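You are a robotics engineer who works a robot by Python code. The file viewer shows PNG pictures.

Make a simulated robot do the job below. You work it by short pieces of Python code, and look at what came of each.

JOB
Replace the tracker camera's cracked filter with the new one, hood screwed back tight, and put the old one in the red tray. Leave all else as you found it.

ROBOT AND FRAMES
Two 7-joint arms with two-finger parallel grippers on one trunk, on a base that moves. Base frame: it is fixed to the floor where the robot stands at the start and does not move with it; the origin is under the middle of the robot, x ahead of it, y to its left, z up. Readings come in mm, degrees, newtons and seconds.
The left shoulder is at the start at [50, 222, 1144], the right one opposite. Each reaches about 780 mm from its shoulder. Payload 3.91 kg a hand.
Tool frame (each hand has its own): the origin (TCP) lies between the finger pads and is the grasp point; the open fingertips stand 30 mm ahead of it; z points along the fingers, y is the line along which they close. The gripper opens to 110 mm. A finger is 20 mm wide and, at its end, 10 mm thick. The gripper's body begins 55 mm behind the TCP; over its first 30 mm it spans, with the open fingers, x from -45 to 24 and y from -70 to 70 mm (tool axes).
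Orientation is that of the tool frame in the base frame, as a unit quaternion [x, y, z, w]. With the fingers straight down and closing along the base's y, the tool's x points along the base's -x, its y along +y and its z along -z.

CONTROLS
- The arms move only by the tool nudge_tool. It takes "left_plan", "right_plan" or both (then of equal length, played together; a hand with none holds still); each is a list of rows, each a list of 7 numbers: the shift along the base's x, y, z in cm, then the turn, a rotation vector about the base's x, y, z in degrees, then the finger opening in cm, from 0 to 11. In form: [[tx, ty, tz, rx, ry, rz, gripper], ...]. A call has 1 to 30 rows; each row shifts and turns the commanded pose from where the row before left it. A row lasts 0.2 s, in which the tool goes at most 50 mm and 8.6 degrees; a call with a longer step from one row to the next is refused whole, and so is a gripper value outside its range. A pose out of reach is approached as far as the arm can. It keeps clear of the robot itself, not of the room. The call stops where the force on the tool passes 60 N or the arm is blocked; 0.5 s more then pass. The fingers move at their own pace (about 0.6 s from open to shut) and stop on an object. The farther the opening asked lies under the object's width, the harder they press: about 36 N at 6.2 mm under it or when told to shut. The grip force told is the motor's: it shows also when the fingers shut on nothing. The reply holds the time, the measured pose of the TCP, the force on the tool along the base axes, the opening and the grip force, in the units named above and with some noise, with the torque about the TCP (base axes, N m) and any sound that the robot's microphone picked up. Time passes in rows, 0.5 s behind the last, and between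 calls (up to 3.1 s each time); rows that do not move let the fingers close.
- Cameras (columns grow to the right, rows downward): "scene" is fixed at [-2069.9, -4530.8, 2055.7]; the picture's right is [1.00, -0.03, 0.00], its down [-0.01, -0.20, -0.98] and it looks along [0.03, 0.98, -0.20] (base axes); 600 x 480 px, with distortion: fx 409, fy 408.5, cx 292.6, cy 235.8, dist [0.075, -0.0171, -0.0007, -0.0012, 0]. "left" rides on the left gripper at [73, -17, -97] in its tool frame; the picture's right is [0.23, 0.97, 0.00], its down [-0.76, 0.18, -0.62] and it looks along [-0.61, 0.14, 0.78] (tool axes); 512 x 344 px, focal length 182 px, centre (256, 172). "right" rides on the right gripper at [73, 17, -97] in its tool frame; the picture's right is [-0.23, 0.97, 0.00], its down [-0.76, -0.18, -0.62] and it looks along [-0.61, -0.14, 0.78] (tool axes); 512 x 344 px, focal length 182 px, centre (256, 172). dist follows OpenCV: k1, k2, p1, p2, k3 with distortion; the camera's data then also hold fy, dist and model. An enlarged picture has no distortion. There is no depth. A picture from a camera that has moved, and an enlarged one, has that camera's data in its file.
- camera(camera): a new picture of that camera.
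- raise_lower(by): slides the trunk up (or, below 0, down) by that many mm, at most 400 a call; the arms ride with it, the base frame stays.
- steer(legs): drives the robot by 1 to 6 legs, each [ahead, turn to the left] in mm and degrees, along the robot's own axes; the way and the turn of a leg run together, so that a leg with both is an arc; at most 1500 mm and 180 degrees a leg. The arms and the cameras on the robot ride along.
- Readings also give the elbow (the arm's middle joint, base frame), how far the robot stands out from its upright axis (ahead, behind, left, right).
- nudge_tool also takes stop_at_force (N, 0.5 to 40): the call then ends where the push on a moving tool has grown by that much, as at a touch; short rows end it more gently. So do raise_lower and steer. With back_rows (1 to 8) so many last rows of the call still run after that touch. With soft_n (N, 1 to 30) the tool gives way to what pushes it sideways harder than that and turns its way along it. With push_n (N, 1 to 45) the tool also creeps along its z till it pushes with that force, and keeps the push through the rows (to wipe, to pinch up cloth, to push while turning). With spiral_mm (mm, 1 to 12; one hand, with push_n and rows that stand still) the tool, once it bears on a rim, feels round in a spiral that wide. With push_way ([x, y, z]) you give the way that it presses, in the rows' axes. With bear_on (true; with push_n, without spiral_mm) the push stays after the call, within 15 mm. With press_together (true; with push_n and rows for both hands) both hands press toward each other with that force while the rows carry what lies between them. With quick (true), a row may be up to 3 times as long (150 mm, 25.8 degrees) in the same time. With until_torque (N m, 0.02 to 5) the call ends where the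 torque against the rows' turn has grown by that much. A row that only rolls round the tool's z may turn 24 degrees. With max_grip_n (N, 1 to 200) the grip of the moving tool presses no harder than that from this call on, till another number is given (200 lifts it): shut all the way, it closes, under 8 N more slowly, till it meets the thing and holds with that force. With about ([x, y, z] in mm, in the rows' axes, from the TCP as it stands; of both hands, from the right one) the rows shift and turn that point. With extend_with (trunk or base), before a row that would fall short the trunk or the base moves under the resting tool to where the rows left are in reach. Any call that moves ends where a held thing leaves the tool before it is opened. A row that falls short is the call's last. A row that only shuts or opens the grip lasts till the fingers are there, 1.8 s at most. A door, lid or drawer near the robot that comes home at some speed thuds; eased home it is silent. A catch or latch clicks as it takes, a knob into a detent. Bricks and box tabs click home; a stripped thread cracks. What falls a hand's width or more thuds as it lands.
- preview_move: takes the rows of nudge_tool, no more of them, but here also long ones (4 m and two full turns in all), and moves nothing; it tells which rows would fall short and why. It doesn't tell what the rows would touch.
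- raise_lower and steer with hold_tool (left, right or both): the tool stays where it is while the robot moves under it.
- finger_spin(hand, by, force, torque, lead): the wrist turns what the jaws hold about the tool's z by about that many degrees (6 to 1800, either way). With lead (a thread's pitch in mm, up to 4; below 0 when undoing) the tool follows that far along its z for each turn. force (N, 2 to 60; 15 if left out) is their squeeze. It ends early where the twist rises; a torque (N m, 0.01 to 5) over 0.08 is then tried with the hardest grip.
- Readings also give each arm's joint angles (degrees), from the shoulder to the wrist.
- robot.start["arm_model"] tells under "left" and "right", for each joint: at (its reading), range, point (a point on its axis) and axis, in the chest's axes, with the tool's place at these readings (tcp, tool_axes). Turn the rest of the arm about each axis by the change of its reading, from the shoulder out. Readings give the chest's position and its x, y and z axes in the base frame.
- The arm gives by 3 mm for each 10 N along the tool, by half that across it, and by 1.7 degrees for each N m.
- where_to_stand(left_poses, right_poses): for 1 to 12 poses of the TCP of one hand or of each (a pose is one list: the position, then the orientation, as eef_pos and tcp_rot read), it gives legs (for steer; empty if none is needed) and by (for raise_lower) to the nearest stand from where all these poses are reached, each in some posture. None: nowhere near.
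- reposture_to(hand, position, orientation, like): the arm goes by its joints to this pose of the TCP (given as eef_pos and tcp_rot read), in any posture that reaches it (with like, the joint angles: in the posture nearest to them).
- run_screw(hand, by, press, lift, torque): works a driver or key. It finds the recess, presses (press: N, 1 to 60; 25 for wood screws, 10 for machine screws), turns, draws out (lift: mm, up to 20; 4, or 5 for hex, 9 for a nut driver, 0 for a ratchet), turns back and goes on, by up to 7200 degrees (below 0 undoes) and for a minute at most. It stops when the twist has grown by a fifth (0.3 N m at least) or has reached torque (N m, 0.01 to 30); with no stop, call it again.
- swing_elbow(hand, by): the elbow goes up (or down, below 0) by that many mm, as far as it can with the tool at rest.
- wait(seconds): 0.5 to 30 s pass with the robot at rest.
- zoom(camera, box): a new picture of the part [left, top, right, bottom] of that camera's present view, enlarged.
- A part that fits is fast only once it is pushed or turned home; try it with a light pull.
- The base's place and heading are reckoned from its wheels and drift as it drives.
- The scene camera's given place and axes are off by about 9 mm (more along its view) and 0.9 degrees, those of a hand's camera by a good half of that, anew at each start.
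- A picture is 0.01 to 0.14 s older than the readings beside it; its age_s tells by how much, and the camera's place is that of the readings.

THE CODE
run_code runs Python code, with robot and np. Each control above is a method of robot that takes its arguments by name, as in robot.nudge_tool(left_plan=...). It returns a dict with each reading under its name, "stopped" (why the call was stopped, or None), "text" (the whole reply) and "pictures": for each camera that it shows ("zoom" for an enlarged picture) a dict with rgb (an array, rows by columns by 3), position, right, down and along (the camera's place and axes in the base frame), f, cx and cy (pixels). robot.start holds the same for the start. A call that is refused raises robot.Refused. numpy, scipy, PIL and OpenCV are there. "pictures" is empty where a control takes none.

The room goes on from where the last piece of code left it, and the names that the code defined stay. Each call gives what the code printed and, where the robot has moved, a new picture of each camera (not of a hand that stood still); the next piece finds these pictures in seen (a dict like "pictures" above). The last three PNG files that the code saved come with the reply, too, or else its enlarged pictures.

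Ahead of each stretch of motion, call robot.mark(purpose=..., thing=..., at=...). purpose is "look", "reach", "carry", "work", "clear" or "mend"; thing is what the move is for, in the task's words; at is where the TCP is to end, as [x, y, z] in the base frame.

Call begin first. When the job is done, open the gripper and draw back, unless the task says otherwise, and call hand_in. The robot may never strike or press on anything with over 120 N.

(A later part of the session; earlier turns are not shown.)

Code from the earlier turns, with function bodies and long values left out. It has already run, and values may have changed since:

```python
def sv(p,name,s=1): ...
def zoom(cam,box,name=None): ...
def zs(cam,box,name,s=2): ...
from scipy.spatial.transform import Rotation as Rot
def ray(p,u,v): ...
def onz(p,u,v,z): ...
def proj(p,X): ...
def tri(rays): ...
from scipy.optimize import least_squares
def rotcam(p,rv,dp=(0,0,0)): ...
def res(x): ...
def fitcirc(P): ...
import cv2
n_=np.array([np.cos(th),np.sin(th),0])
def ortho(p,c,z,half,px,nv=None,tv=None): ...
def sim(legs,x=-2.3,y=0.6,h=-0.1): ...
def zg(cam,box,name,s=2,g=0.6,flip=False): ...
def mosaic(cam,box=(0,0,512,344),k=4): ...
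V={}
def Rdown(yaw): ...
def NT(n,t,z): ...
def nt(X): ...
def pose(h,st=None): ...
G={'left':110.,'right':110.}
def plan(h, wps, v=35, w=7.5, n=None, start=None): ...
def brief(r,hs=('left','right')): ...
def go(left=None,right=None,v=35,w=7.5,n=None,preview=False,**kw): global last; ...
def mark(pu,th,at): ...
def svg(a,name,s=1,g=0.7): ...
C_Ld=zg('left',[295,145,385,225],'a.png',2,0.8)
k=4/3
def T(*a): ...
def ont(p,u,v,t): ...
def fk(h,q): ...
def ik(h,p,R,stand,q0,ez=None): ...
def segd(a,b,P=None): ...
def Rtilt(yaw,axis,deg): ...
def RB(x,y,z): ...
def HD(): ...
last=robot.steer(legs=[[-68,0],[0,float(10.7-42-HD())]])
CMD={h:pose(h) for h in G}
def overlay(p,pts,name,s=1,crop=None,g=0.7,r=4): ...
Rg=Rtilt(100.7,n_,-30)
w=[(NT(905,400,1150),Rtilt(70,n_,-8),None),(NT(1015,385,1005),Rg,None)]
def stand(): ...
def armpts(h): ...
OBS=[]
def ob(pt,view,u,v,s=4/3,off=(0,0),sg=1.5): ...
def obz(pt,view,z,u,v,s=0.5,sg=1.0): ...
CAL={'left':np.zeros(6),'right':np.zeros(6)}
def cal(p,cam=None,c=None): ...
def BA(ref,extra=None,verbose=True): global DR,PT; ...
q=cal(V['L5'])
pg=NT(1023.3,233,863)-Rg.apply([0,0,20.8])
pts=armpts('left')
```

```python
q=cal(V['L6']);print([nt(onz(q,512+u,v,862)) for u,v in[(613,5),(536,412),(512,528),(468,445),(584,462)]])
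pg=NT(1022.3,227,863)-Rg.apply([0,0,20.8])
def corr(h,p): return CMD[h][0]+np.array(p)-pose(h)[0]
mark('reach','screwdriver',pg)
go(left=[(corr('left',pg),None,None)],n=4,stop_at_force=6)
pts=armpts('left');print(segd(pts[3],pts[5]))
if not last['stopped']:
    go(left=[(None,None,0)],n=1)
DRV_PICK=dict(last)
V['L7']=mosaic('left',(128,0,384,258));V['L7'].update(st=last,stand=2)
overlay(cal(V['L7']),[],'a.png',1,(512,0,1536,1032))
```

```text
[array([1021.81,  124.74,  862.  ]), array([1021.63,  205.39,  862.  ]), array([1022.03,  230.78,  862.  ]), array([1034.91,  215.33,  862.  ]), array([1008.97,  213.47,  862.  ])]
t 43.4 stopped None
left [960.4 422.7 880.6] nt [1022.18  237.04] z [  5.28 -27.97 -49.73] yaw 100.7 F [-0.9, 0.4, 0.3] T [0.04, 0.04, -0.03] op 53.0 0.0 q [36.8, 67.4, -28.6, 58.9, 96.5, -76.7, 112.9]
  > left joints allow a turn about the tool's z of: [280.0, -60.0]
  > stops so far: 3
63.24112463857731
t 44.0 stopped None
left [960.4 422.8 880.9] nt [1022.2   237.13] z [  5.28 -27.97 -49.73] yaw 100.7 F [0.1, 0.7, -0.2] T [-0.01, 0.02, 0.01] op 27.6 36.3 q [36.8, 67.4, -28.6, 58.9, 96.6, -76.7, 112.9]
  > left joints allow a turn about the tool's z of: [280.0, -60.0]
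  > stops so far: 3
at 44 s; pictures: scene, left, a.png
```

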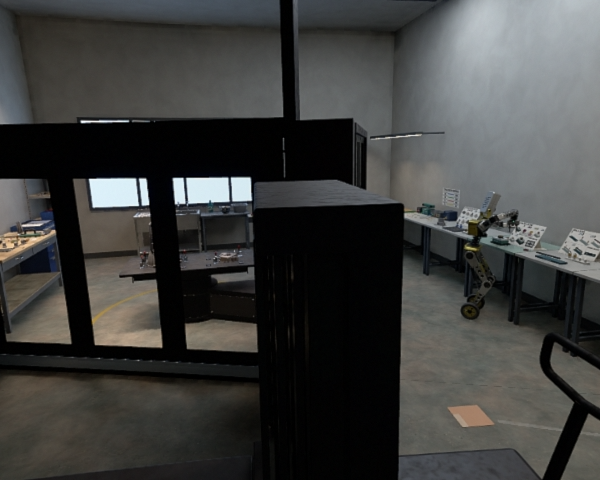

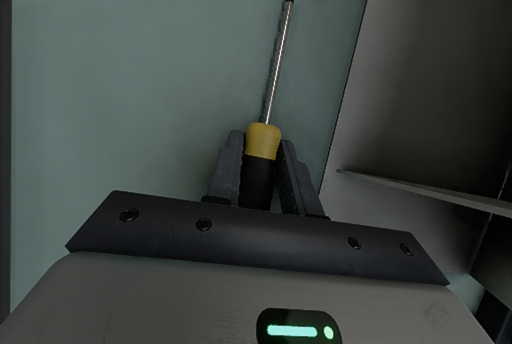

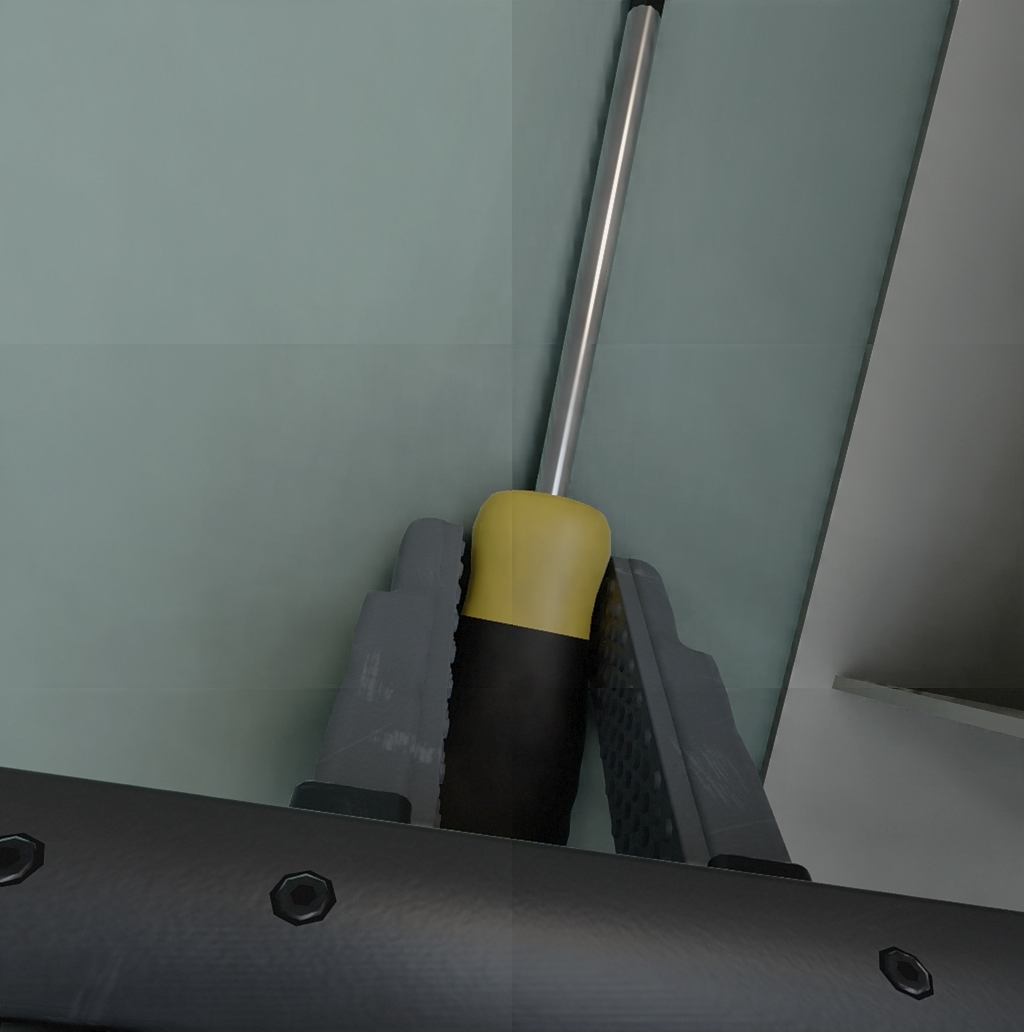

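```python
def Rl_(yaw,tilt): return Rdown(yaw)*Rot.from_euler('y',tilt,degrees=True)
print((Rl_(100.7,30)*Rg.inv()).magnitude())
CMD_PICK=CMD['left']
mark('carry','screwdriver',RB(370,10,1115))
go(left=[(NT(1023,252,915),None,None),(NT(1020,330,985),Rl_(100.7,27),None),(NT(985,430,1060),Rl_(85,15),None)],v=35)
```

```text
6.359601310784502e-17
t 46.3 stopped None
left [ 884.8  606.9 1057.1] nt [982.1  432.07] z [ -0.92 -14.44 -55.44] yaw 85.2 F [0.2, 0.0, -0.9] T [-0.03, 0.01, -0.03] op 27.6 36.1 q [37.5, 93.4, -20.9, 59.6, 99.0, -105.9, 90.6]
  > left joints allow a turn about the tool's z of: [260.0, -80.0]
  > stops so far: 3
at 46 s; pictures: scene, left
```

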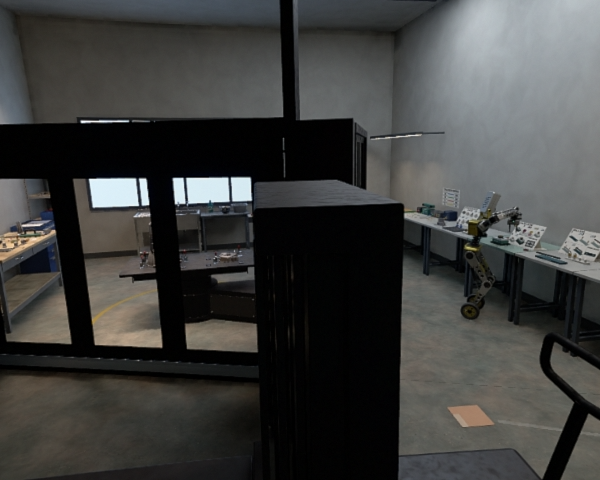

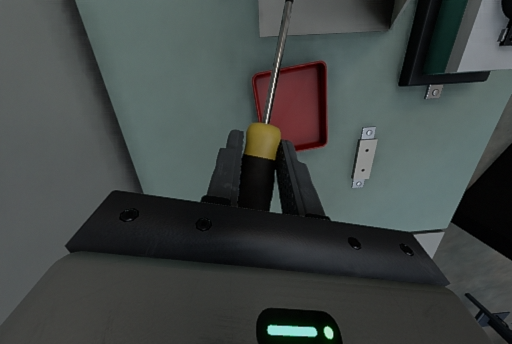

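```python
HL=(RB(375,10,1112),Rl_(HD()-90,-40))
def drv_from_left(p,R): return p+R.apply([0,0,20.8]),R.apply([np.cos(np.radians(29.7)),0,np.sin(np.radians(29.7))])
g,d=drv_from_left(*HL)
RR=Rl_(HD()+90,-20);print(d,RR.apply([0,0,1]))
pR=g-55*d
wl=[(NT(860,455,1095),Rl_(10,-5),None),(NT(720,320,1112),Rl_(-60,-20),None),(HL[0],HL[1],None)]
wr=[(pR+RR.apply([40,0,-30]),RR,None)]
go(left=wl,right=wr,w=8.2,preview=True)
mark('carry','screwdriver',HL[0])
go(left=wl,right=wr,w=8.2)
V['R8']=mosaic('right',(128,0,384,258));V['R8'].update(st=last,stand=2)
g,d=drv_from_left(*pose('left'))
overlay(cal(V['R8']),[g+s*d for s in(-83,-50,0,24,60,102,122)],'a.png',1,(512,0,1536,1032))
zg('scene',[470,195,540,255],'c.png');
```

```text
[ 0.2   0.29 -0.94] [ 0.19  0.28 -0.94]
every row is in reach
t 52.9 stopped None
left [ 584.3   39.8 1109.1] nt [581.53 -69.38] z [-21.01 -30.58 -43.66] yaw -124.7 F [0.5, 0.1, -1.3] T [0.01, -0.03, 0.01] op 27.6 35.4 q [77.7, 31.9, -52.9, 113.2, 99.8, -82.4, -10.2]
right [ 537.7  -24.8 1161.8] nt [ 523.75 -124.2 ] z [ 11.15  16.05 -53.87] yaw 56.2 F [0.2, 0.2, 0.1] T [0.0, -0.01, 0.0] op 51.1 0.0 q [128.0, 38.1, -98.2, 104.9, 130.4, -79.1, -23.7]
  > left joints allow a turn about the tool's z of: [160.0, -190.0]
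  > right joints allow a turn about the tool's z of: [220.0, -160.0]
  > stops so far: 3
at 53 s; pictures: scene, right, left, a.png, c.png
```

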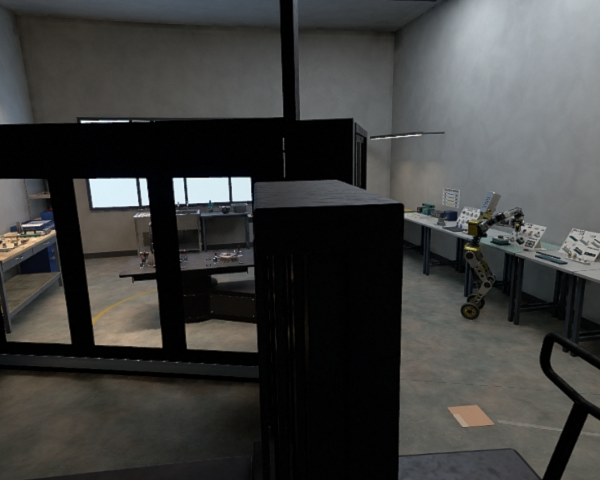

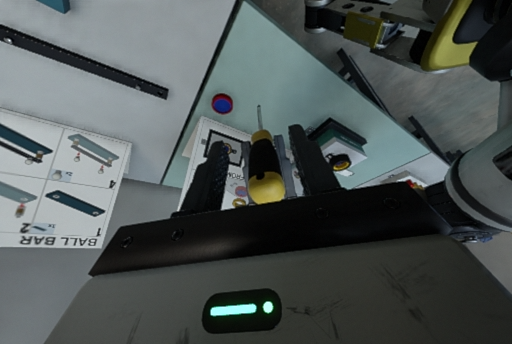

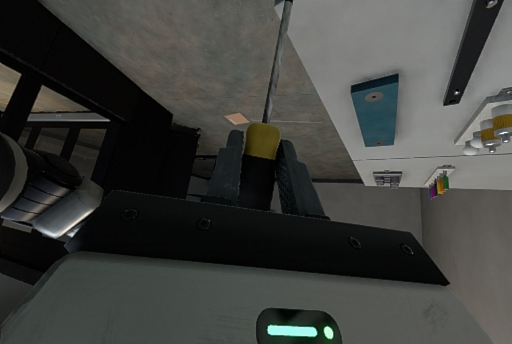

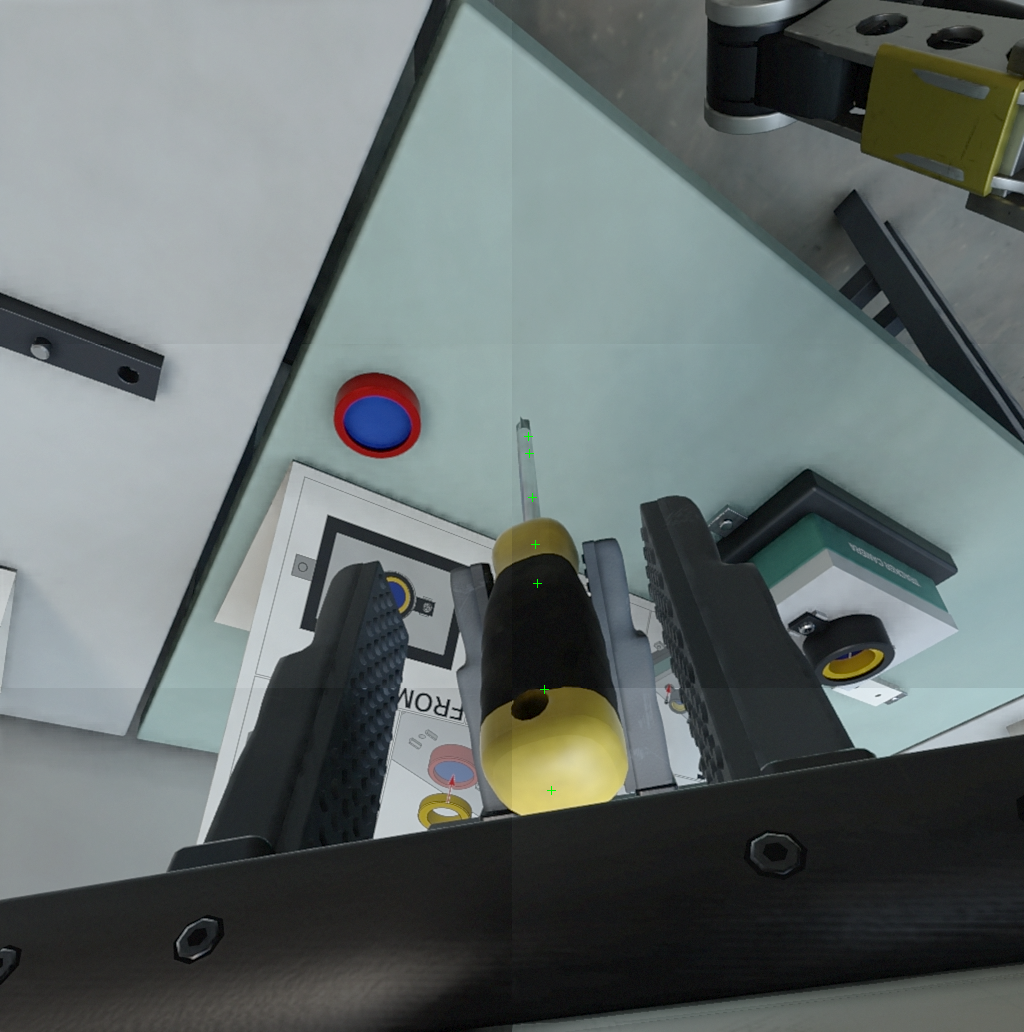

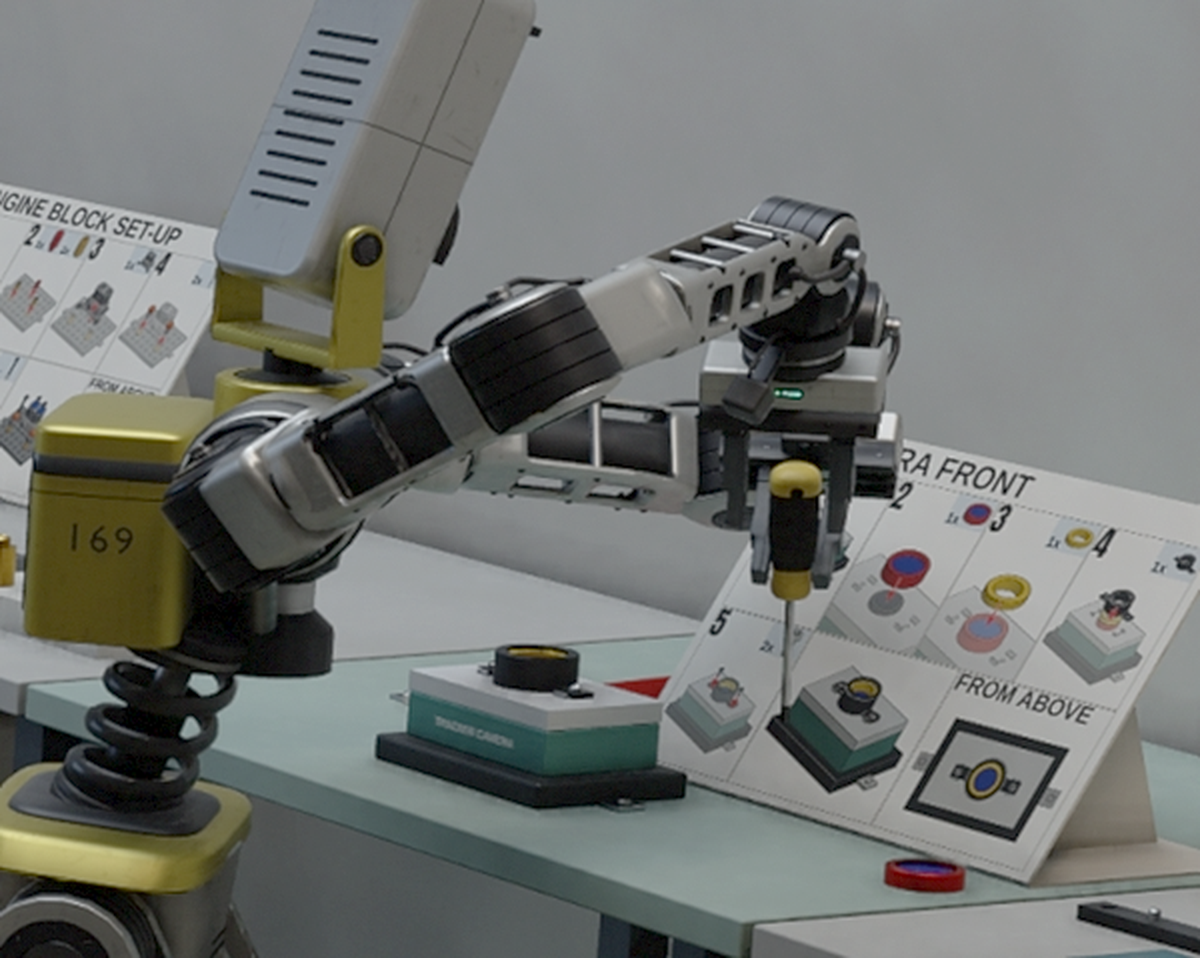

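```python
def toolcam(vw,c=None):
    p=V[vw];P,R=pose(p['cam'],p['st']);q=dict(p);Ri=R.inv()
    q['position']=Ri.apply(p['position']-P)
    for a in('right','down','along'):q[a]=Ri.apply(p[a])
    return q
for vw in('L1','L3','L6','R1','R8'):q=toolcam(vw);print(vw,q['position'],q['along']*100,q['right']*100)
def meancam(vs):
    qs=[toolcam(v) for v in vs];q={a:b for a,b in qs[0].items() if a!='rgb'}
    for a in('position','right','down','along'):q[a]=np.mean([x[a] for x in qs],0)
    return q
TC={'left':meancam(['L1','L3','L4','L5','L6']),'right':meancam(['R1','R3','R8'])}
FO=[('left',53,1,1,676+512,570),('left',53,-1,1,641+512,647),('left',53,1,-1,397+512,513)]+[('left',110,a,b,u*k,v*k) for a,b,u,v in[(1,1,989,448),(-1,1,958,500),(1,-1,563,359),(-1,-1,564,424)]]+[('right',110,a,b,u*k,v*k) for a,b,u,v in[(1,-1,570,444),(-1,-1,596,497),(1,1,982,353),(-1,1,981,418)]]+[('right',51.1,1,-1,379+512,561),('right',51.1,-1,-1,409+512,638),('right',51.1,1,1,641+512,504)]
BO=[('left',i,s,u*k,v*k) for i,s,u,v in[(0,-1,387,645),(1,-1,610,673),(1,1,1063,729),(0,1,1220,748)]]+[('right',i,s,u*k,v*k) for i,s,u,v in[(0,-1,380,725),(1,-1,532,704),(1,1,965,640),(0,1,1174,609)]]
def fres(C,y):
    cm={h:cal(TC[h],c=C[h]) for h in C};r=[]
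    for h,op,a,b,u,v in FO:r.append((proj(cm[h],[a*y[0],b*(op/2+y[1]),y[2]])-[u,v])/1.5)
    for h,i,s,u,v in BO:r.append((proj(cm[h],[y[3],s*y[4+i],y[6]])-[u,v])/1.5)
    r.append((y[:4]-[10,0.3,30,24])/[.7,.7,.5,1.5]);return np.concatenate(r)
r=least_squares(lambda x:np.r_[fres({'left':x[:6],'right':x[6:12]},x[12:]),x[:12]/([.35,.35,.35,3,3,4]*2)],np.r_[np.zeros(12),10,0,30,24,45,20,-62])
print(r.x,np.sqrt(np.diag(np.linalg.inv(r.jac.T@r.jac))),r.fun.round(1));FY=r.x[12:]
V['L8']=mosaic('left',(192,0,320,172));V['L8'].update(st=last,stand=2)
D_R=zg('right',[225,98,300,175],'a.png',3)
overlay(cal(V['L8']),[],'b.png',1.5,(768,0,1280,688))
```

```text
L1 [ 73.5  -18.21 -96.84] [-60.54  14.04  78.34] [22.69 97.39  0.07]
L3 [ 74.3  -16.92 -95.63] [-60.84  14.12  78.1 ] [22.75 97.39  0.13]
L6 [ 72.91 -16.48 -97.27] [-60.76  14.1   78.16] [22.89 97.35  0.23]
R1 [ 72.99  16.4  -97.6 ] [-60.64 -14.1   78.26] [-22.73  97.38  -0.07]
R8 [ 71.79  15.58 -99.1 ] [-60.78 -14.19  78.12] [-22.64  97.4    0.07]
[ -0.21   0.36   0.48  -4.56   0.05   0.19  -0.1    0.07   0.29  -0.76
   1.06  -3.08   9.38   1.    30.05  22.67  46.67  25.64 -63.55] [0.23 0.15 0.09 0.4  0.66 0.84 0.23 0.13 0.09 0.34 0.67 0.86 0.1  0.24
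 0.49 0.6  0.5  0.29 0.78] [-1.4 -0.7  0.9 -1.7 -0.1 -0.8 -0.7 -0.8  0.1  0.7  0.8  0.5  0.1  2.1
 -1.7 -0.3  0.4 -0.5  0.6  0.1  1.   0.5  0.2  0.9 -0.2 -0.9 -0.1  0.8
 -0.2 -0.7  0.3 -0.5  0.5  0.5 -0.5  1.1  0.4  0.7 -0.2 -0.5 -0.4 -0.3
  0.1 -0.1 -0.9  1.   0.1 -0.9 -0.6  1.   1.4 -1.5  0.   0.  -0.3  0.2
  0.8 -0.3  0.4 -0.8]
at 53 s; pictures: a.png, b.png
```

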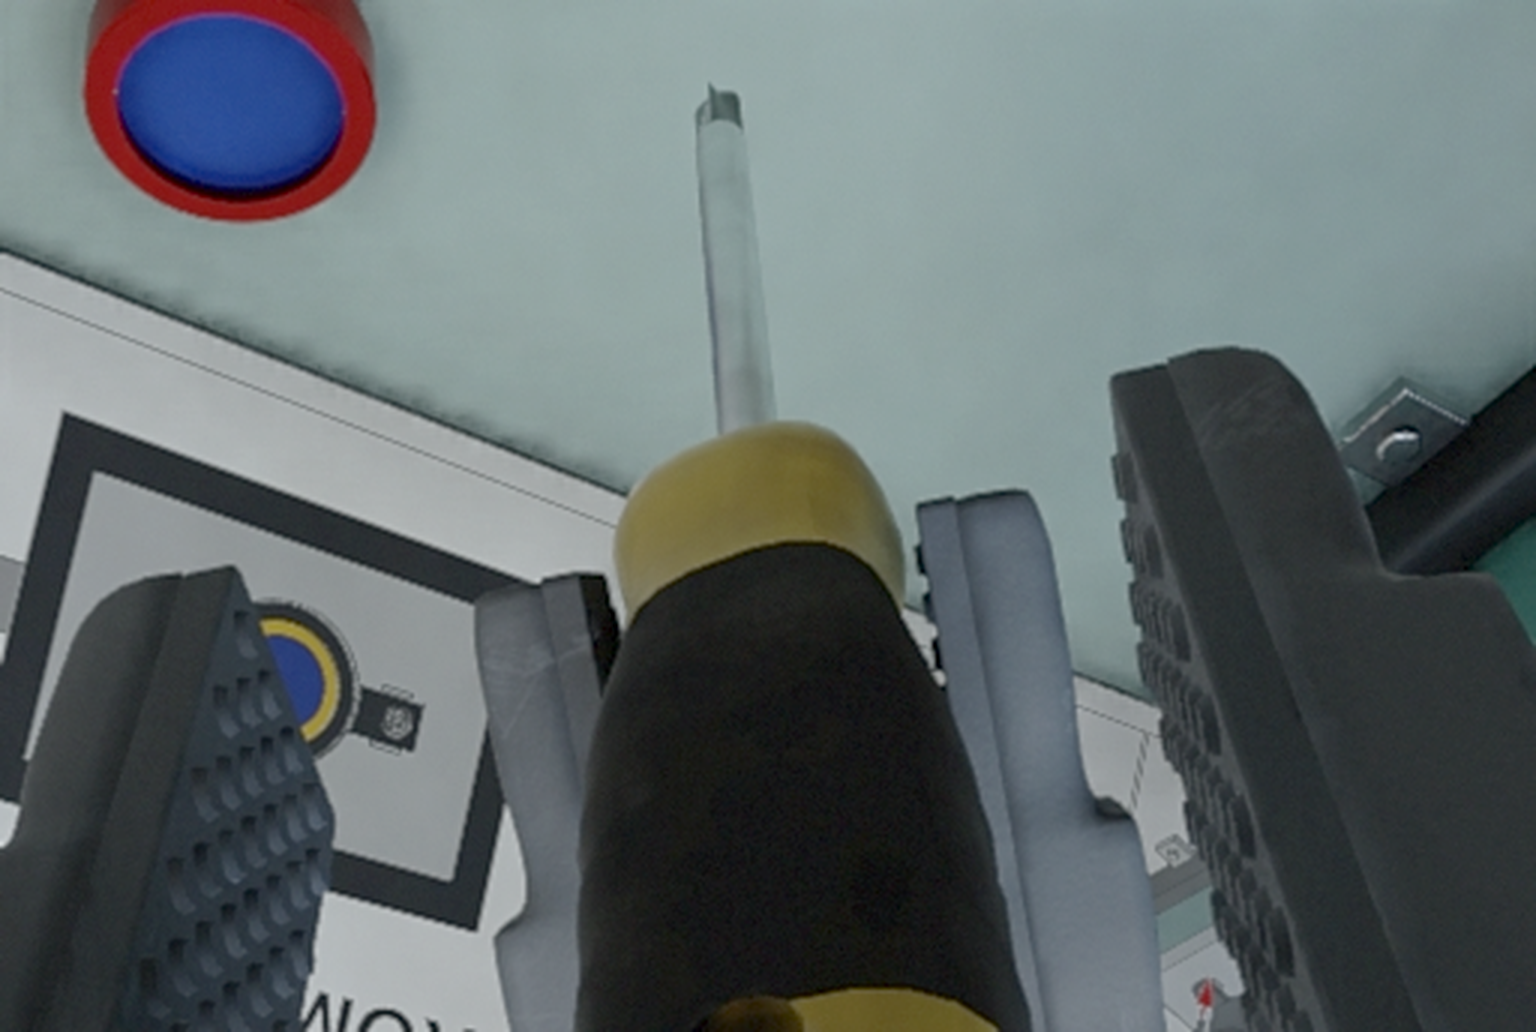

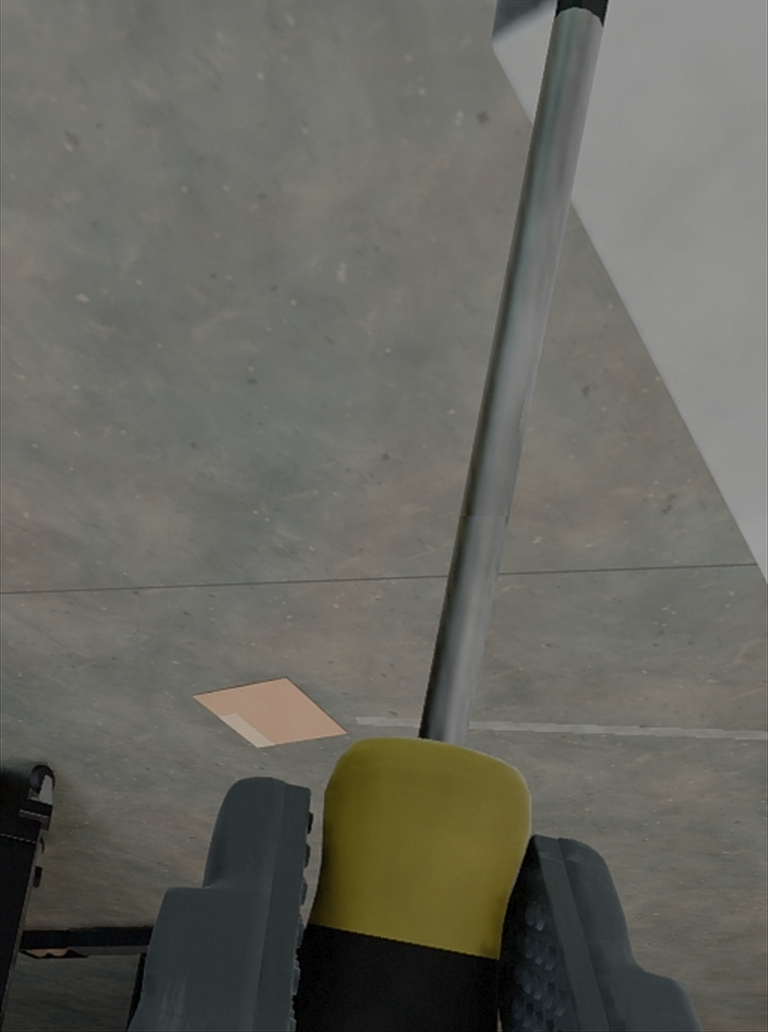

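```python
def BA(ref,verbose=True,se=(.05,.4),extra=None):
    global PT,DR,FY
    pts=sorted({o[0] for o in OBS});vs=sorted({o[1] for o in OBS});sts=sorted({V[v]['stand'] for v in vs}-{ref})
    X0=[tri([ray(V[o[1]],o[2],o[3]) for o in OBS if o[0]==p])[0] for p in pts]
    c0=NT(672,294,0)
    def un(x):
        C={'left':x[:6],'right':x[6:12]};i=19
        D={s:x[i+3*j:i+3*j+3] for j,s in enumerate(sts)};D[ref]=np.zeros(3);i+=3*len(sts)
        E={v:x[i+6*j:i+6*j+6] for j,v in enumerate(vs)};i+=6*len(vs)
        return C,D,E,dict(zip(pts,x[i:].reshape(-1,3)))
    def f(x):
        C,D,E,P=un(x);cams={v:cal(V[v],c=C[V[v]['cam']]+E[v]) for v in vs};r=[]
        Rz={s:cv2.Rodrigues(np.array([0,0,np.radians(d[2])]))[0] for s,d in D.items()}
        for pt,vw,u,v,sg in OBS:
            s=V[vw]['stand'];X=Rz[s]@(P[pt]-c0)+c0+[D[s][0],D[s][1],0];r.append((proj(cams[vw],X)-[u,v])/sg)
        for c in C.values(): r.append(c/[.35,.35,.35,3,3,4])
        for e in E.values(): r.append(e/np.repeat(se,3))
        for d in D.values(): r.append(d/[15,15,1.5])
        r.append(fres(C,x[12:19]))
        r.append(np.array([P['pBL'][2]-P['pFL'][2],P['pFR'][2]-P['pFL'][2],P['sL'][2]-P['sR'][2],P['h1'][2]-P['h2'][2]])/0.2)
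        if extra:r.append(extra(P))
        return np.concatenate(r)
    r=least_squares(f,np.r_[CAL['left'],CAL['right'],FY,np.zeros(3*len(sts)+6*len(vs)),np.ravel(X0)],x_scale='jac');C,DR,E,PT=un(r.x);CAL.update(C);FY=r.x[12:19]
    sd=np.sqrt(np.diag(np.linalg.pinv(r.jac.T@r.jac)))
    print('rms',np.sqrt(np.mean(r.fun[:2*len(OBS)]**2)),'cost',r.cost,C,'sd',sd[:12],DR)
    for o,e in zip(OBS,r.fun[:2*len(OBS)].reshape(-1,2)):
        if abs(e).max()>2:print('  out',o[:2],e)
    for v in vs:V[v]['E']=E[v]
    if verbose:
        for p in pts:print(p,nt(PT[p]))
        for v in vs:print(v,E[v])
ob('dh','L6',449,821,1,(512,0),3);ob('cR','R8',292,461,1,(512,0));ob('pFR','R8',829,561,1,(512,0));ob('pFL','R8',957,629,1,(512,0));ob('sR','R8',807,628,1,(512,0));ob('h1','R8',879,696,1,(512,0))
BA(2,False,(.01,.05));BA(2)
for h,vw in(('left','L8'),('right','R8')):
    P,M,_=fk(h,last[h+'_joint angles']);print(h,'cmd',CMD[h][0],'read',pose(h)[0],'fk',np.array(last['chest axes']).T@P+last['chest position'],'cam',V[vw]['position']-pose(h)[1].apply(TC[h]['position']))
ql=cal(V['L8']);qr=cal(D_R,'right')
def inR(X): P,R=pose('right');return R.inv().apply(X-P)
def inL(X): P,R=pose('left');return R.inv().apply(X-P)
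X,e=tri([ray(ql,768+580/1.5,20/1.5),ray(qr,720/3,131/3)]);print('junction',inR(X),inL(X),e,'pred',inR(g+102*d),inR(g),inR(g-83*d))
X,e=tri([ray(ql,768+404/1.5,942/1.5),ray(qr,765/3,628/3)]);print('ring',inR(X),inL(X),e)
```

```text
rms 1.843081091613906 cost 170.78650662985703 {'left': array([ 0.05,  0.15,  0.54, -4.14,  0.51,  1.3 ]), 'right': array([-0.06,  0.06,  0.28, -0.74,  1.23, -1.82])} sd [0.08 0.05 0.05 0.18 0.35 0.57 0.08 0.05 0.05 0.14 0.34 0.59] {1: array([-0.44, -2.75, -0.27]), 2: array([0., 0., 0.])}
  out ('h1', 'R1') [ 3.24 -0.85]
  out ('pFR', 'R1') [-2.1   1.84]
  out ('pFR', 'R8') [4.43 2.95]
  out ('pFL', 'R8') [2.3  0.93]
  out ('sR', 'R8') [2.14 1.44]
  out ('h1', 'R8') [-12.58  -5.56]
rms 1.7100432393683038 cost 154.9353089933001 {'left': array([ 0.03,  0.28,  0.52, -4.39,  0.51,  0.79]), 'right': array([ 0.06,  0.09,  0.27, -0.78,  1.41, -2.42])} sd [0.1  0.08 0.06 0.22 0.39 0.65 0.11 0.07 0.06 0.17 0.38 0.67] {1: array([ 0.12, -1.46, -0.38]), 2: array([0., 0., 0.])}
  out ('h1', 'R1') [ 2.91 -1.01]
  out ('pFR', 'R8') [4.21 2.94]
  out ('pFL', 'R8') [2.92 0.97]
  out ('sR', 'R8') [2.09 1.55]
  out ('h1', 'R8') [-11.75  -5.16]
bolt [671.02 404.21 856.46]
cL [769.46 315.12 853.31]
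cR [ 770.1  -107.36  852.22]
dh [1026.87  294.97  879.8 ]
foot [961.49 315.42 849.71]
h1 [769.62 496.71 859.12]
h2 [770.64 535.6  859.05]
pBL [720.48 376.95 923.16]
pFL [621.48 375.91 923.05]
pFR [621.13 216.85 922.93]
sL [671.11 342.91 932.51]
sR [670.98 250.64 932.43]
tFL [522.27 714.41 847.35]
L1 [-0.    0.01  0.02  0.11 -0.02  0.1 ]
L3 [ 0.02 -0.07  0.06 -0.45 -0.35 -0.08]
L4 [ 0.02  0.03 -0.05  0.05 -0.31 -0.06]
L5 [ 0.   -0.   -0.04  0.   -0.11  0.3 ]
L6 [ 0.   -0.01  0.   -0.23 -0.03 -0.02]
R1 [-0.05  0.06 -0.02 -0.23  0.77 -0.04]
R3 [ 0.    0.   -0.    0.02 -0.02 -0.02]
R8 [ 0.01 -0.07  0.03  0.2   0.25  0.  ]
left cmd [ 584.88   41.39 1112.  ] read [ 584.3   39.8 1109.1] fk [ 584.97   39.89 1108.43] cam [ 583.8    41.3  1108.47]
right cmd [ 539.74  -25.02 1162.16] read [ 537.7  -24.8 1161.8] fk [ 539.23  -24.85 1162.85] cam [ 538.36  -24.92 1162.91]
junction [-29.97  -2.59 197.35] [91.47  0.57 83.14] [0.7, 0.7] pred [-38.81  -2.12 189.01] [-38.8   -2.08  87.01] [-38.8   -2.05   4.01]
ring [-34.22  -1.95  83.88] [-4.99 -0.08 23.23] [0.1, 0.1]
at 53 s; pictures: none, as the robot has not moved
```

```python
OBS[:]=[('h2',)+o[1:] if o[:2]==('h1','R8') else o for o in OBS]
BA(2)
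def to_stand(X,s,inv=False):
    c0=NT(672,294,0);D=DR[s];Rz=Rot.from_euler('z',D[2],degrees=True)
    return Rz.inv().apply(X-c0-[D[0],D[1],0])+c0 if inv else Rz.apply(X-c0)+c0+[D[0],D[1],0]
q3=cal(C_Ld,'left',CAL['left']+V['L3']['E']);q6=cal(V['L6'])
o6,a=ray(q6,512+613,5);_,b=ray(q6,512+536,412);N6=np.cross(a,b)
for u,v in[(352,470),(426,373),(478,309),(603,150)]:
    o,dd=ray(q3,u/2,v/2);o2=to_stand(o,1,True);dd=to_stand(o+dd,1,True)-o2
    X=o2+dd*((o6-o2)@N6)/(dd@N6);P,R=pose('left',DRV_PICK);print(nt(X),R.inv().apply(X-P))
ql=cal(V['L8']);qr=cal(D_R,'right')
X,e=tri([ray(ql,768+580/1.5,20/1.5),ray(qr,720/3,131/3)]);print('junction',inR(X),inL(X),e)
# angular widths of the shaft
def angw(q,l1,l2,r1):
    o,a=ray(q,*l1);_,b=ray(q,*l2);N=np.cross(a,b);N/=np.linalg.norm(N);return abs(ray(q,*r1)[1]@N)
L=lambda u,v:(768+u/1.5,v/1.5)
print(6/angw(ql,L(556,14),L(419,735),L(604,26)),6/angw(ql,L(556,14),L(419,735),L(467,742)))
```

```text
rms 0.620826219431403 cost 42.65452675295128 {'left': array([-0.11,  0.16,  0.55, -4.01,  0.1 ,  0.54]), 'right': array([-0.21,  0.28,  0.27, -1.25,  0.79, -2.66])} sd [0.1  0.08 0.06 0.22 0.39 0.65 0.11 0.07 0.06 0.17 0.39 0.67] {1: array([-0.35, -2.51, -0.18]), 2: array([0., 0., 0.])}
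  out ('pFR', 'R8') [2.29 2.32]
bolt [672.15 404.82 856.99]
cL [770.36 315.52 854.3 ]
cR [ 769.72 -105.25  854.04]
dh [1026.85  294.86  880.71]
foot [961.75 315.56 850.83]
h1 [771.81 496.73 858.68]
h2 [772.39 536.58 858.7 ]
pBL [721.47 377.36 923.72]
pFL [622.36 377.01 923.63]
pFR [621.69 218.01 923.57]
sL [672.01 343.5  933.03]
sR [671.46 251.6  933.02]
tFL [524.66 715.29 848.02]
L1 [ 0.01  0.02 -0.    0.15 -0.03  0.11]
L3 [ 0.02 -0.05  0.05 -0.26 -0.32 -0.05]
L4 [ 0.01  0.01 -0.01  0.05 -0.08 -0.09]
L5 [ 0.02 -0.   -0.03  0.07 -0.26  0.18]
L6 [-0.   -0.01  0.   -0.22  0.02 -0.02]
R1 [-0.03 -0.01 -0.03 -0.4   0.41  0.09]
R3 [-0.    0.01  0.01  0.09  0.05 -0.04]
R8 [-0.02  0.02  0.03  0.24  0.24 -0.06]
[1021.73  150.36  857.99] [63.92  0.43 63.  ]
[1022.07  200.76  861.55] [21.95  0.12 34.86]
[1022.39  231.74  864.75] [-3.34 -0.19 16.69]
[1022.94  297.58  870.39] [-57.68  -0.71 -20.91]
junction [-30.77  -2.42 196.79] [91.38  0.4  82.17] [0.5, 0.5]
182.37981238685313 140.3213493434166
at 53 s; pictures: none, as the robot has not moved
```

```python
def drv_from_left(p,R): return p+R.apply([0,0,19.4]),R.apply([np.cos(np.radians(34.4)),0.004,np.sin(np.radians(34.4))])
def campose(h,p=None):
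    p=p or last['pictures'].get(h) or robot.camera(camera=h)['pictures'][h];T=TC[h]
    R=Rot.from_matrix(np.stack([p['right'],p['down'],p['along']],1)@np.stack([T['right'],T['down'],T['along']],1).T)
    return p['position']-R.apply(T['position']),R
def best(h):
    a,Ra=pose(h);b,Rb=campose(h);return (a+b)/2,Rot.concatenate([Ra,Rb]).mean()
def align(R,d):
    z=R.apply([0,0,1]);ax=np.cross(z,d/np.linalg.norm(d));return Rot.from_rotvec(ax/np.linalg.norm(ax)*np.arcsin(np.linalg.norm(ax)))*R
def tgt(h,p,R=None,o=None):
    b,Rb=best(h);return (CMD[h][0]+np.array(p)-b,None if R is None else R*Rb.inv()*CMD[h][1],o)
g,d=drv_from_left(*best('left'))
RR=align(best('left')[1]*Rot.from_euler('y',55.6,degrees=True)*Rot.from_euler('z',180,degrees=True),d);pR=g-54*d
print(np.degrees((RR*pose('right')[1].inv()).as_rotvec()),inR(pR))
w=[tgt('right',pR+RR.apply([4,0,-14]),RR),tgt('right',pR,RR)]
go(right=w,n=5,preview=True)
mark('reach','screwdriver',pR)
go(right=w,n=5)
b,Rb=best('right');g,d=drv_from_left(*best('left'));print(Rb.inv().apply(g-b),Rb.inv().apply(d)*57.3)
zg('right',[205,55,305,205],'a.png',2)
zg('scene',[490,205,530,245],'c.png');
```

```text
[-3.87  2.61 -0.67] [-44.78  -1.42  33.01]
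every row is in reach
t 54.3 stopped None
right [ 568.3   17.2 1144.9] nt [561.61 -88.61] z [  8.6   12.21 -55.32] yaw 55.4 F [-0.2, 0.2, -0.1] T [0.01, -0.01, -0.01] op 51.1 0.0 q [127.6, 26.4, -99.7, 101.0, 128.8, -77.0, -17.9]
  > right joints allow a turn about the tool's z of: [210.0, -160.0]
  > stops so far: 3
[-1.79  0.33 52.98] [-0.17 -0.18 57.3 ]
at 54 s; pictures: scene, right, a.png, c.png
```

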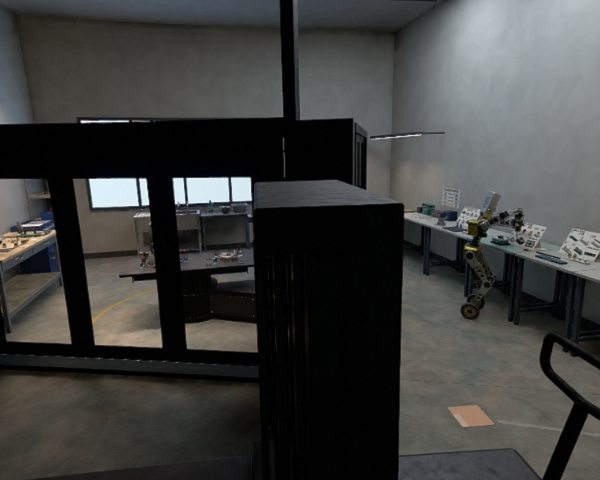

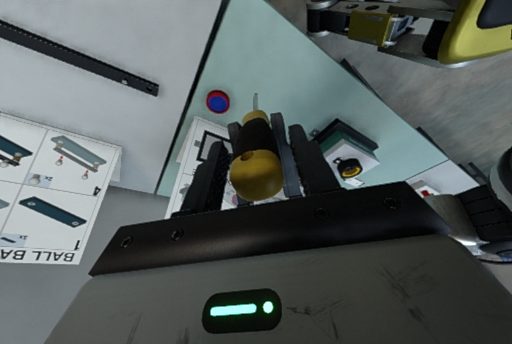

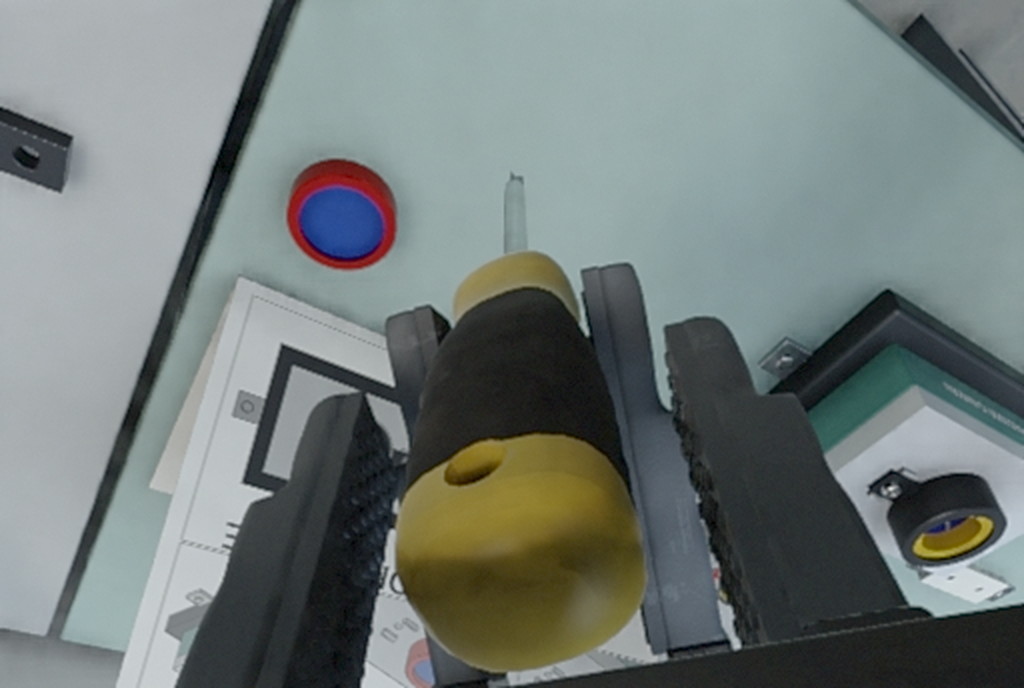

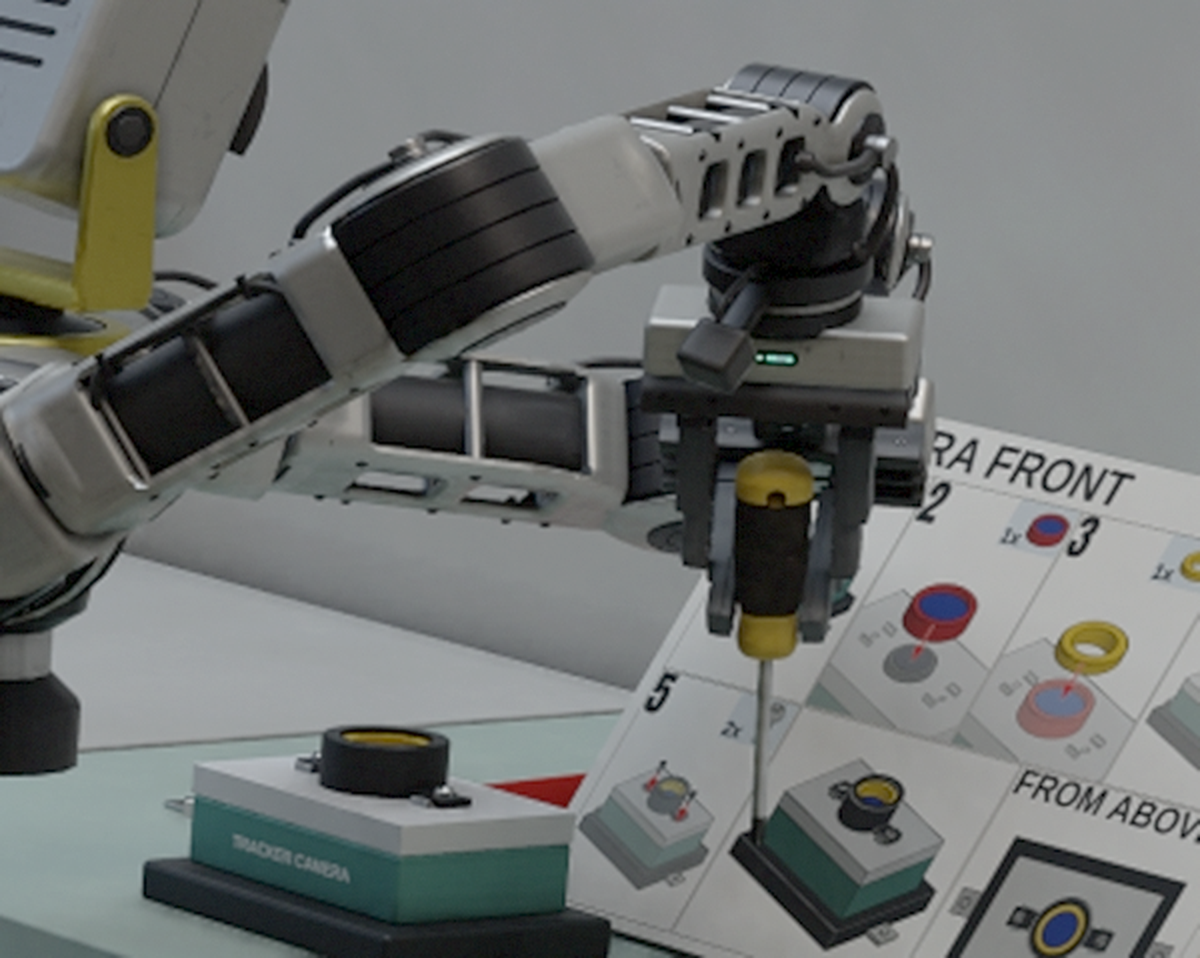

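```python
z=zoom('right',[205,55,305,205])
X,e=tri([ray(cal(z,'right'),474/2,461/2),ray(cal(V['R8']),512+530,704)]);print('hole',Rb.inv().apply(X-b),e)
mark('reach','screwdriver',pR)
go(right=[(CMD['right'][0]+Rb.apply([-1.6,0.3,0]),None,40)],n=1)
go(right=[(None,None,0)],n=1);brief(last,['left'])
b,Rb=best('right');g,d=drv_from_left(*best('left'));print(Rb.inv().apply(g-b),Rb.inv().apply(d)*57.3)
HAND=dict(left=best('left'),right=best('right'))
zg('right',[205,55,305,205],'a.png',2);
```

```text
hole [ 20.73  -1.8  -17.01] [0.0, 0.0]
t 54.9 stopped None
right [ 569.4   19.5 1145.6] nt [563.12 -86.56] z [  8.6   12.21 -55.32] yaw 55.4 F [-0.1, 0.6, 0.4] T [0.0, -0.04, -0.01] op 40.2 0.0 q [127.6, 26.3, -99.6, 101.0, 128.8, -77.1, -17.8]
  > right joints allow a turn about the tool's z of: [210.0, -160.0]
  > stops so far: 3
t 55.4 stopped None
right [ 569.7   19.2 1145.8] nt [563.36 -86.91] z [  8.6   12.21 -55.32] yaw 55.4 F [1.5, -1.1, -0.3] T [-0.06, -0.06, -0.01] op 32.6 35.7 q [127.7, 26.3, -99.6, 100.9, 128.8, -77.1, -17.8]
  > right joints allow a turn about the tool's z of: [210.0, -160.0]
  > stops so far: 3
t 55.4 stopped None
left [ 584.1   40.3 1109. ] nt [581.43 -68.85] z [-21.24 -30.4  -43.68] yaw -124.8 F [-1.4, 1.5, -0.8] T [-0.02, -0.05, -0.05] op 27.5 36.2 q [77.6, 32.0, -52.9, 113.3, 99.8, -82.4, -10.3]
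  > right joints allow a turn about the tool's z of: [210.0, -160.0]
  > stops so far: 3
[-0.08  0.5  53.29] [-0.12 -0.11 57.3 ]
at 55 s; pictures: scene, right, a.png
```

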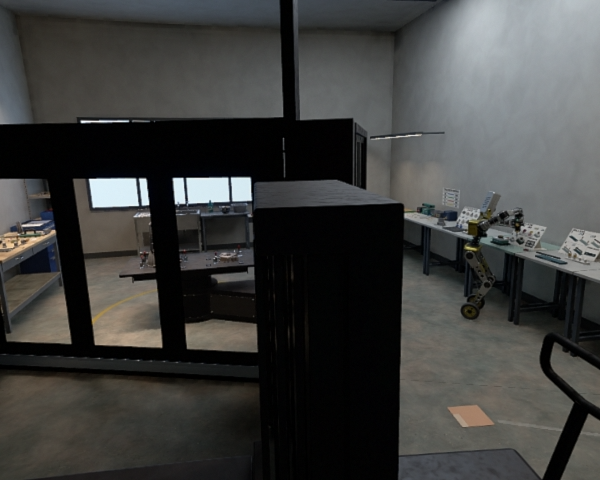

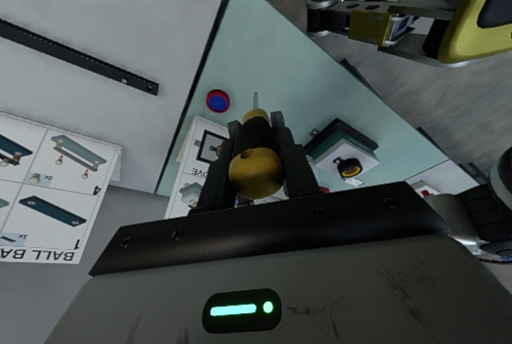

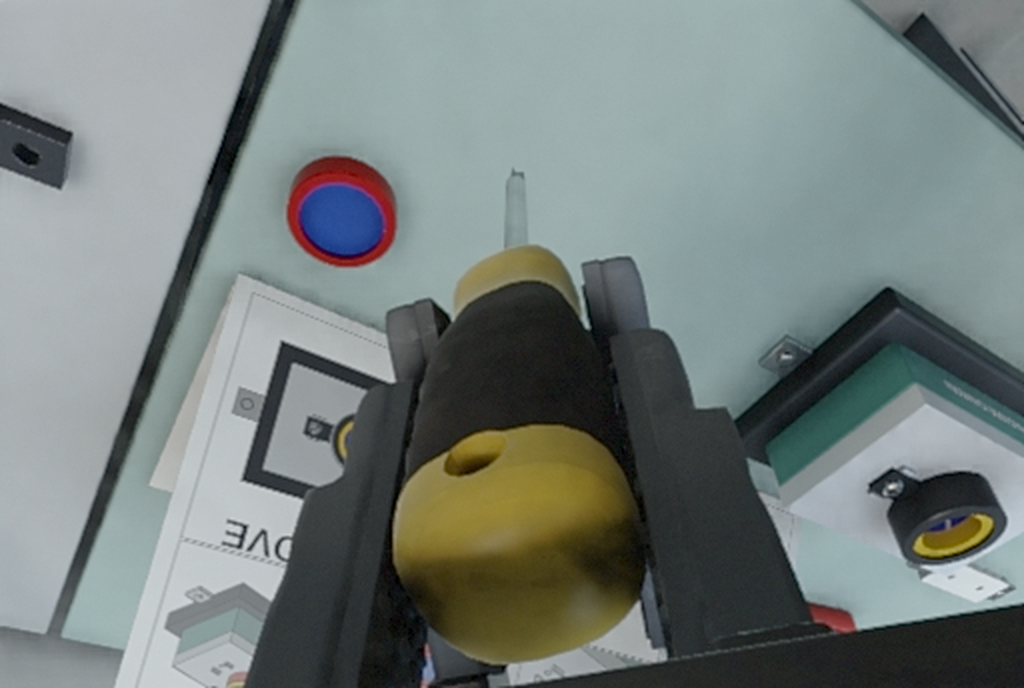

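```python
z=cal(zoom('right',[205,55,305,205]),'right');o,a=ray(z,395/2,545/2);_,a2=ray(z,646/2,530/2);ang=np.arccos(a@a2)/2
m=(a+a2)/np.linalg.norm(a+a2);print('butt centre',Rb.inv().apply(o+m*16.3/np.sin(ang)-b))
HAND['cmd']=dict(CMD)
mark('clear','screwdriver',RB(380,240,1060))
go(left=[(None,None,50)],n=1)
pL,RL=CMD['left']
go(left=[(pL+RL.apply([6,0,-35]),None,60),(RB(380,240,1060),Rl_(HD()-98,-20),76)],right=[(CMD['right'][0]+[0,0,3],None,None),(RB(365,0,1150),Rdown(HD()+90),None)],n=9)
if not last['stopped']:
    mark('carry','screwdriver',NT(671,245,1150))
    last=robot.steer(legs=[[0,float((18.7-HD())/1.02)]]);brief(last);print(last['robot x, y, heading'],nt(last['chest position']))
    CMD={h:pose(h) for h in G}
```

```text
butt centre [  7.3    0.92 -15.08]
t 56.0 stopped None
left [ 584.3   40.3 1109.1] nt [581.62 -68.89] z [-21.24 -30.4  -43.68] yaw -124.8 F [-0.3, 0.7, 0.1] T [0.02, -0.03, 0.02] op 49.9 0.1 q [77.6, 32.0, -52.9, 113.3, 99.8, -82.4, -10.3]
  > left joints allow a turn about the tool's z of: [160.0, -190.0]
  > stops so far: 3
t 58.3 stopped None
left [ 717.1  229.9 1056.6] nt [747.32  92.76] z [-13.79 -14.59 -53.67] yaw -132.3 F [-0.2, -0.1, 0.8] T [0.04, 0.0, -0.01] op 74.5 0.0 q [69.3, 62.1, -46.5, 112.3, 106.9, -103.2, -45.8]
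right [ 570.    39.7 1150.1] nt [567.46 -66.82] z [  0.3    0.16 -57.3 ] yaw 55.9 F [-0.5, -0.2, 0.8] T [0.03, 0.02, -0.01] op 32.6 35.7 q [130.9, 14.1, -100.8, 93.8, 129.4, -88.1, -14.9]
  > left joints allow a turn about the tool's z of: [130.0, -220.0]
  > right joints allow a turn about the tool's z of: [210.0, -170.0]
  > stops so far: 3
t 61.0 stopped None
left [ 563.8  579.9 1057.5] nt [661.67 465.14] z [  2.59 -19.95 -53.65] yaw -81.5 F [0.5, 0.2, -0.3] T [0.0, 0.02, 0.03] op 74.5 0.0 q [69.3, 62.1, -46.6, 112.4, 106.8, -103.2, -45.7]
right [ 617.4  346.6 1151.7] nt [671.02 225.94] z [  0.14   0.18 -57.3 ] yaw 106.8 F [0.8, -0.2, -0.3] T [0.01, -0.01, 0.02] op 32.6 36.1 q [130.9, 14.0, -100.7, 93.5, 129.3, -88.5, -15.2]
  > stops so far: 3
[269.4, 244.4, 16.4] [ 310.48  188.94 1146.9 ]
at 61 s; pictures: scene, right, left, 217_zoom.png
```

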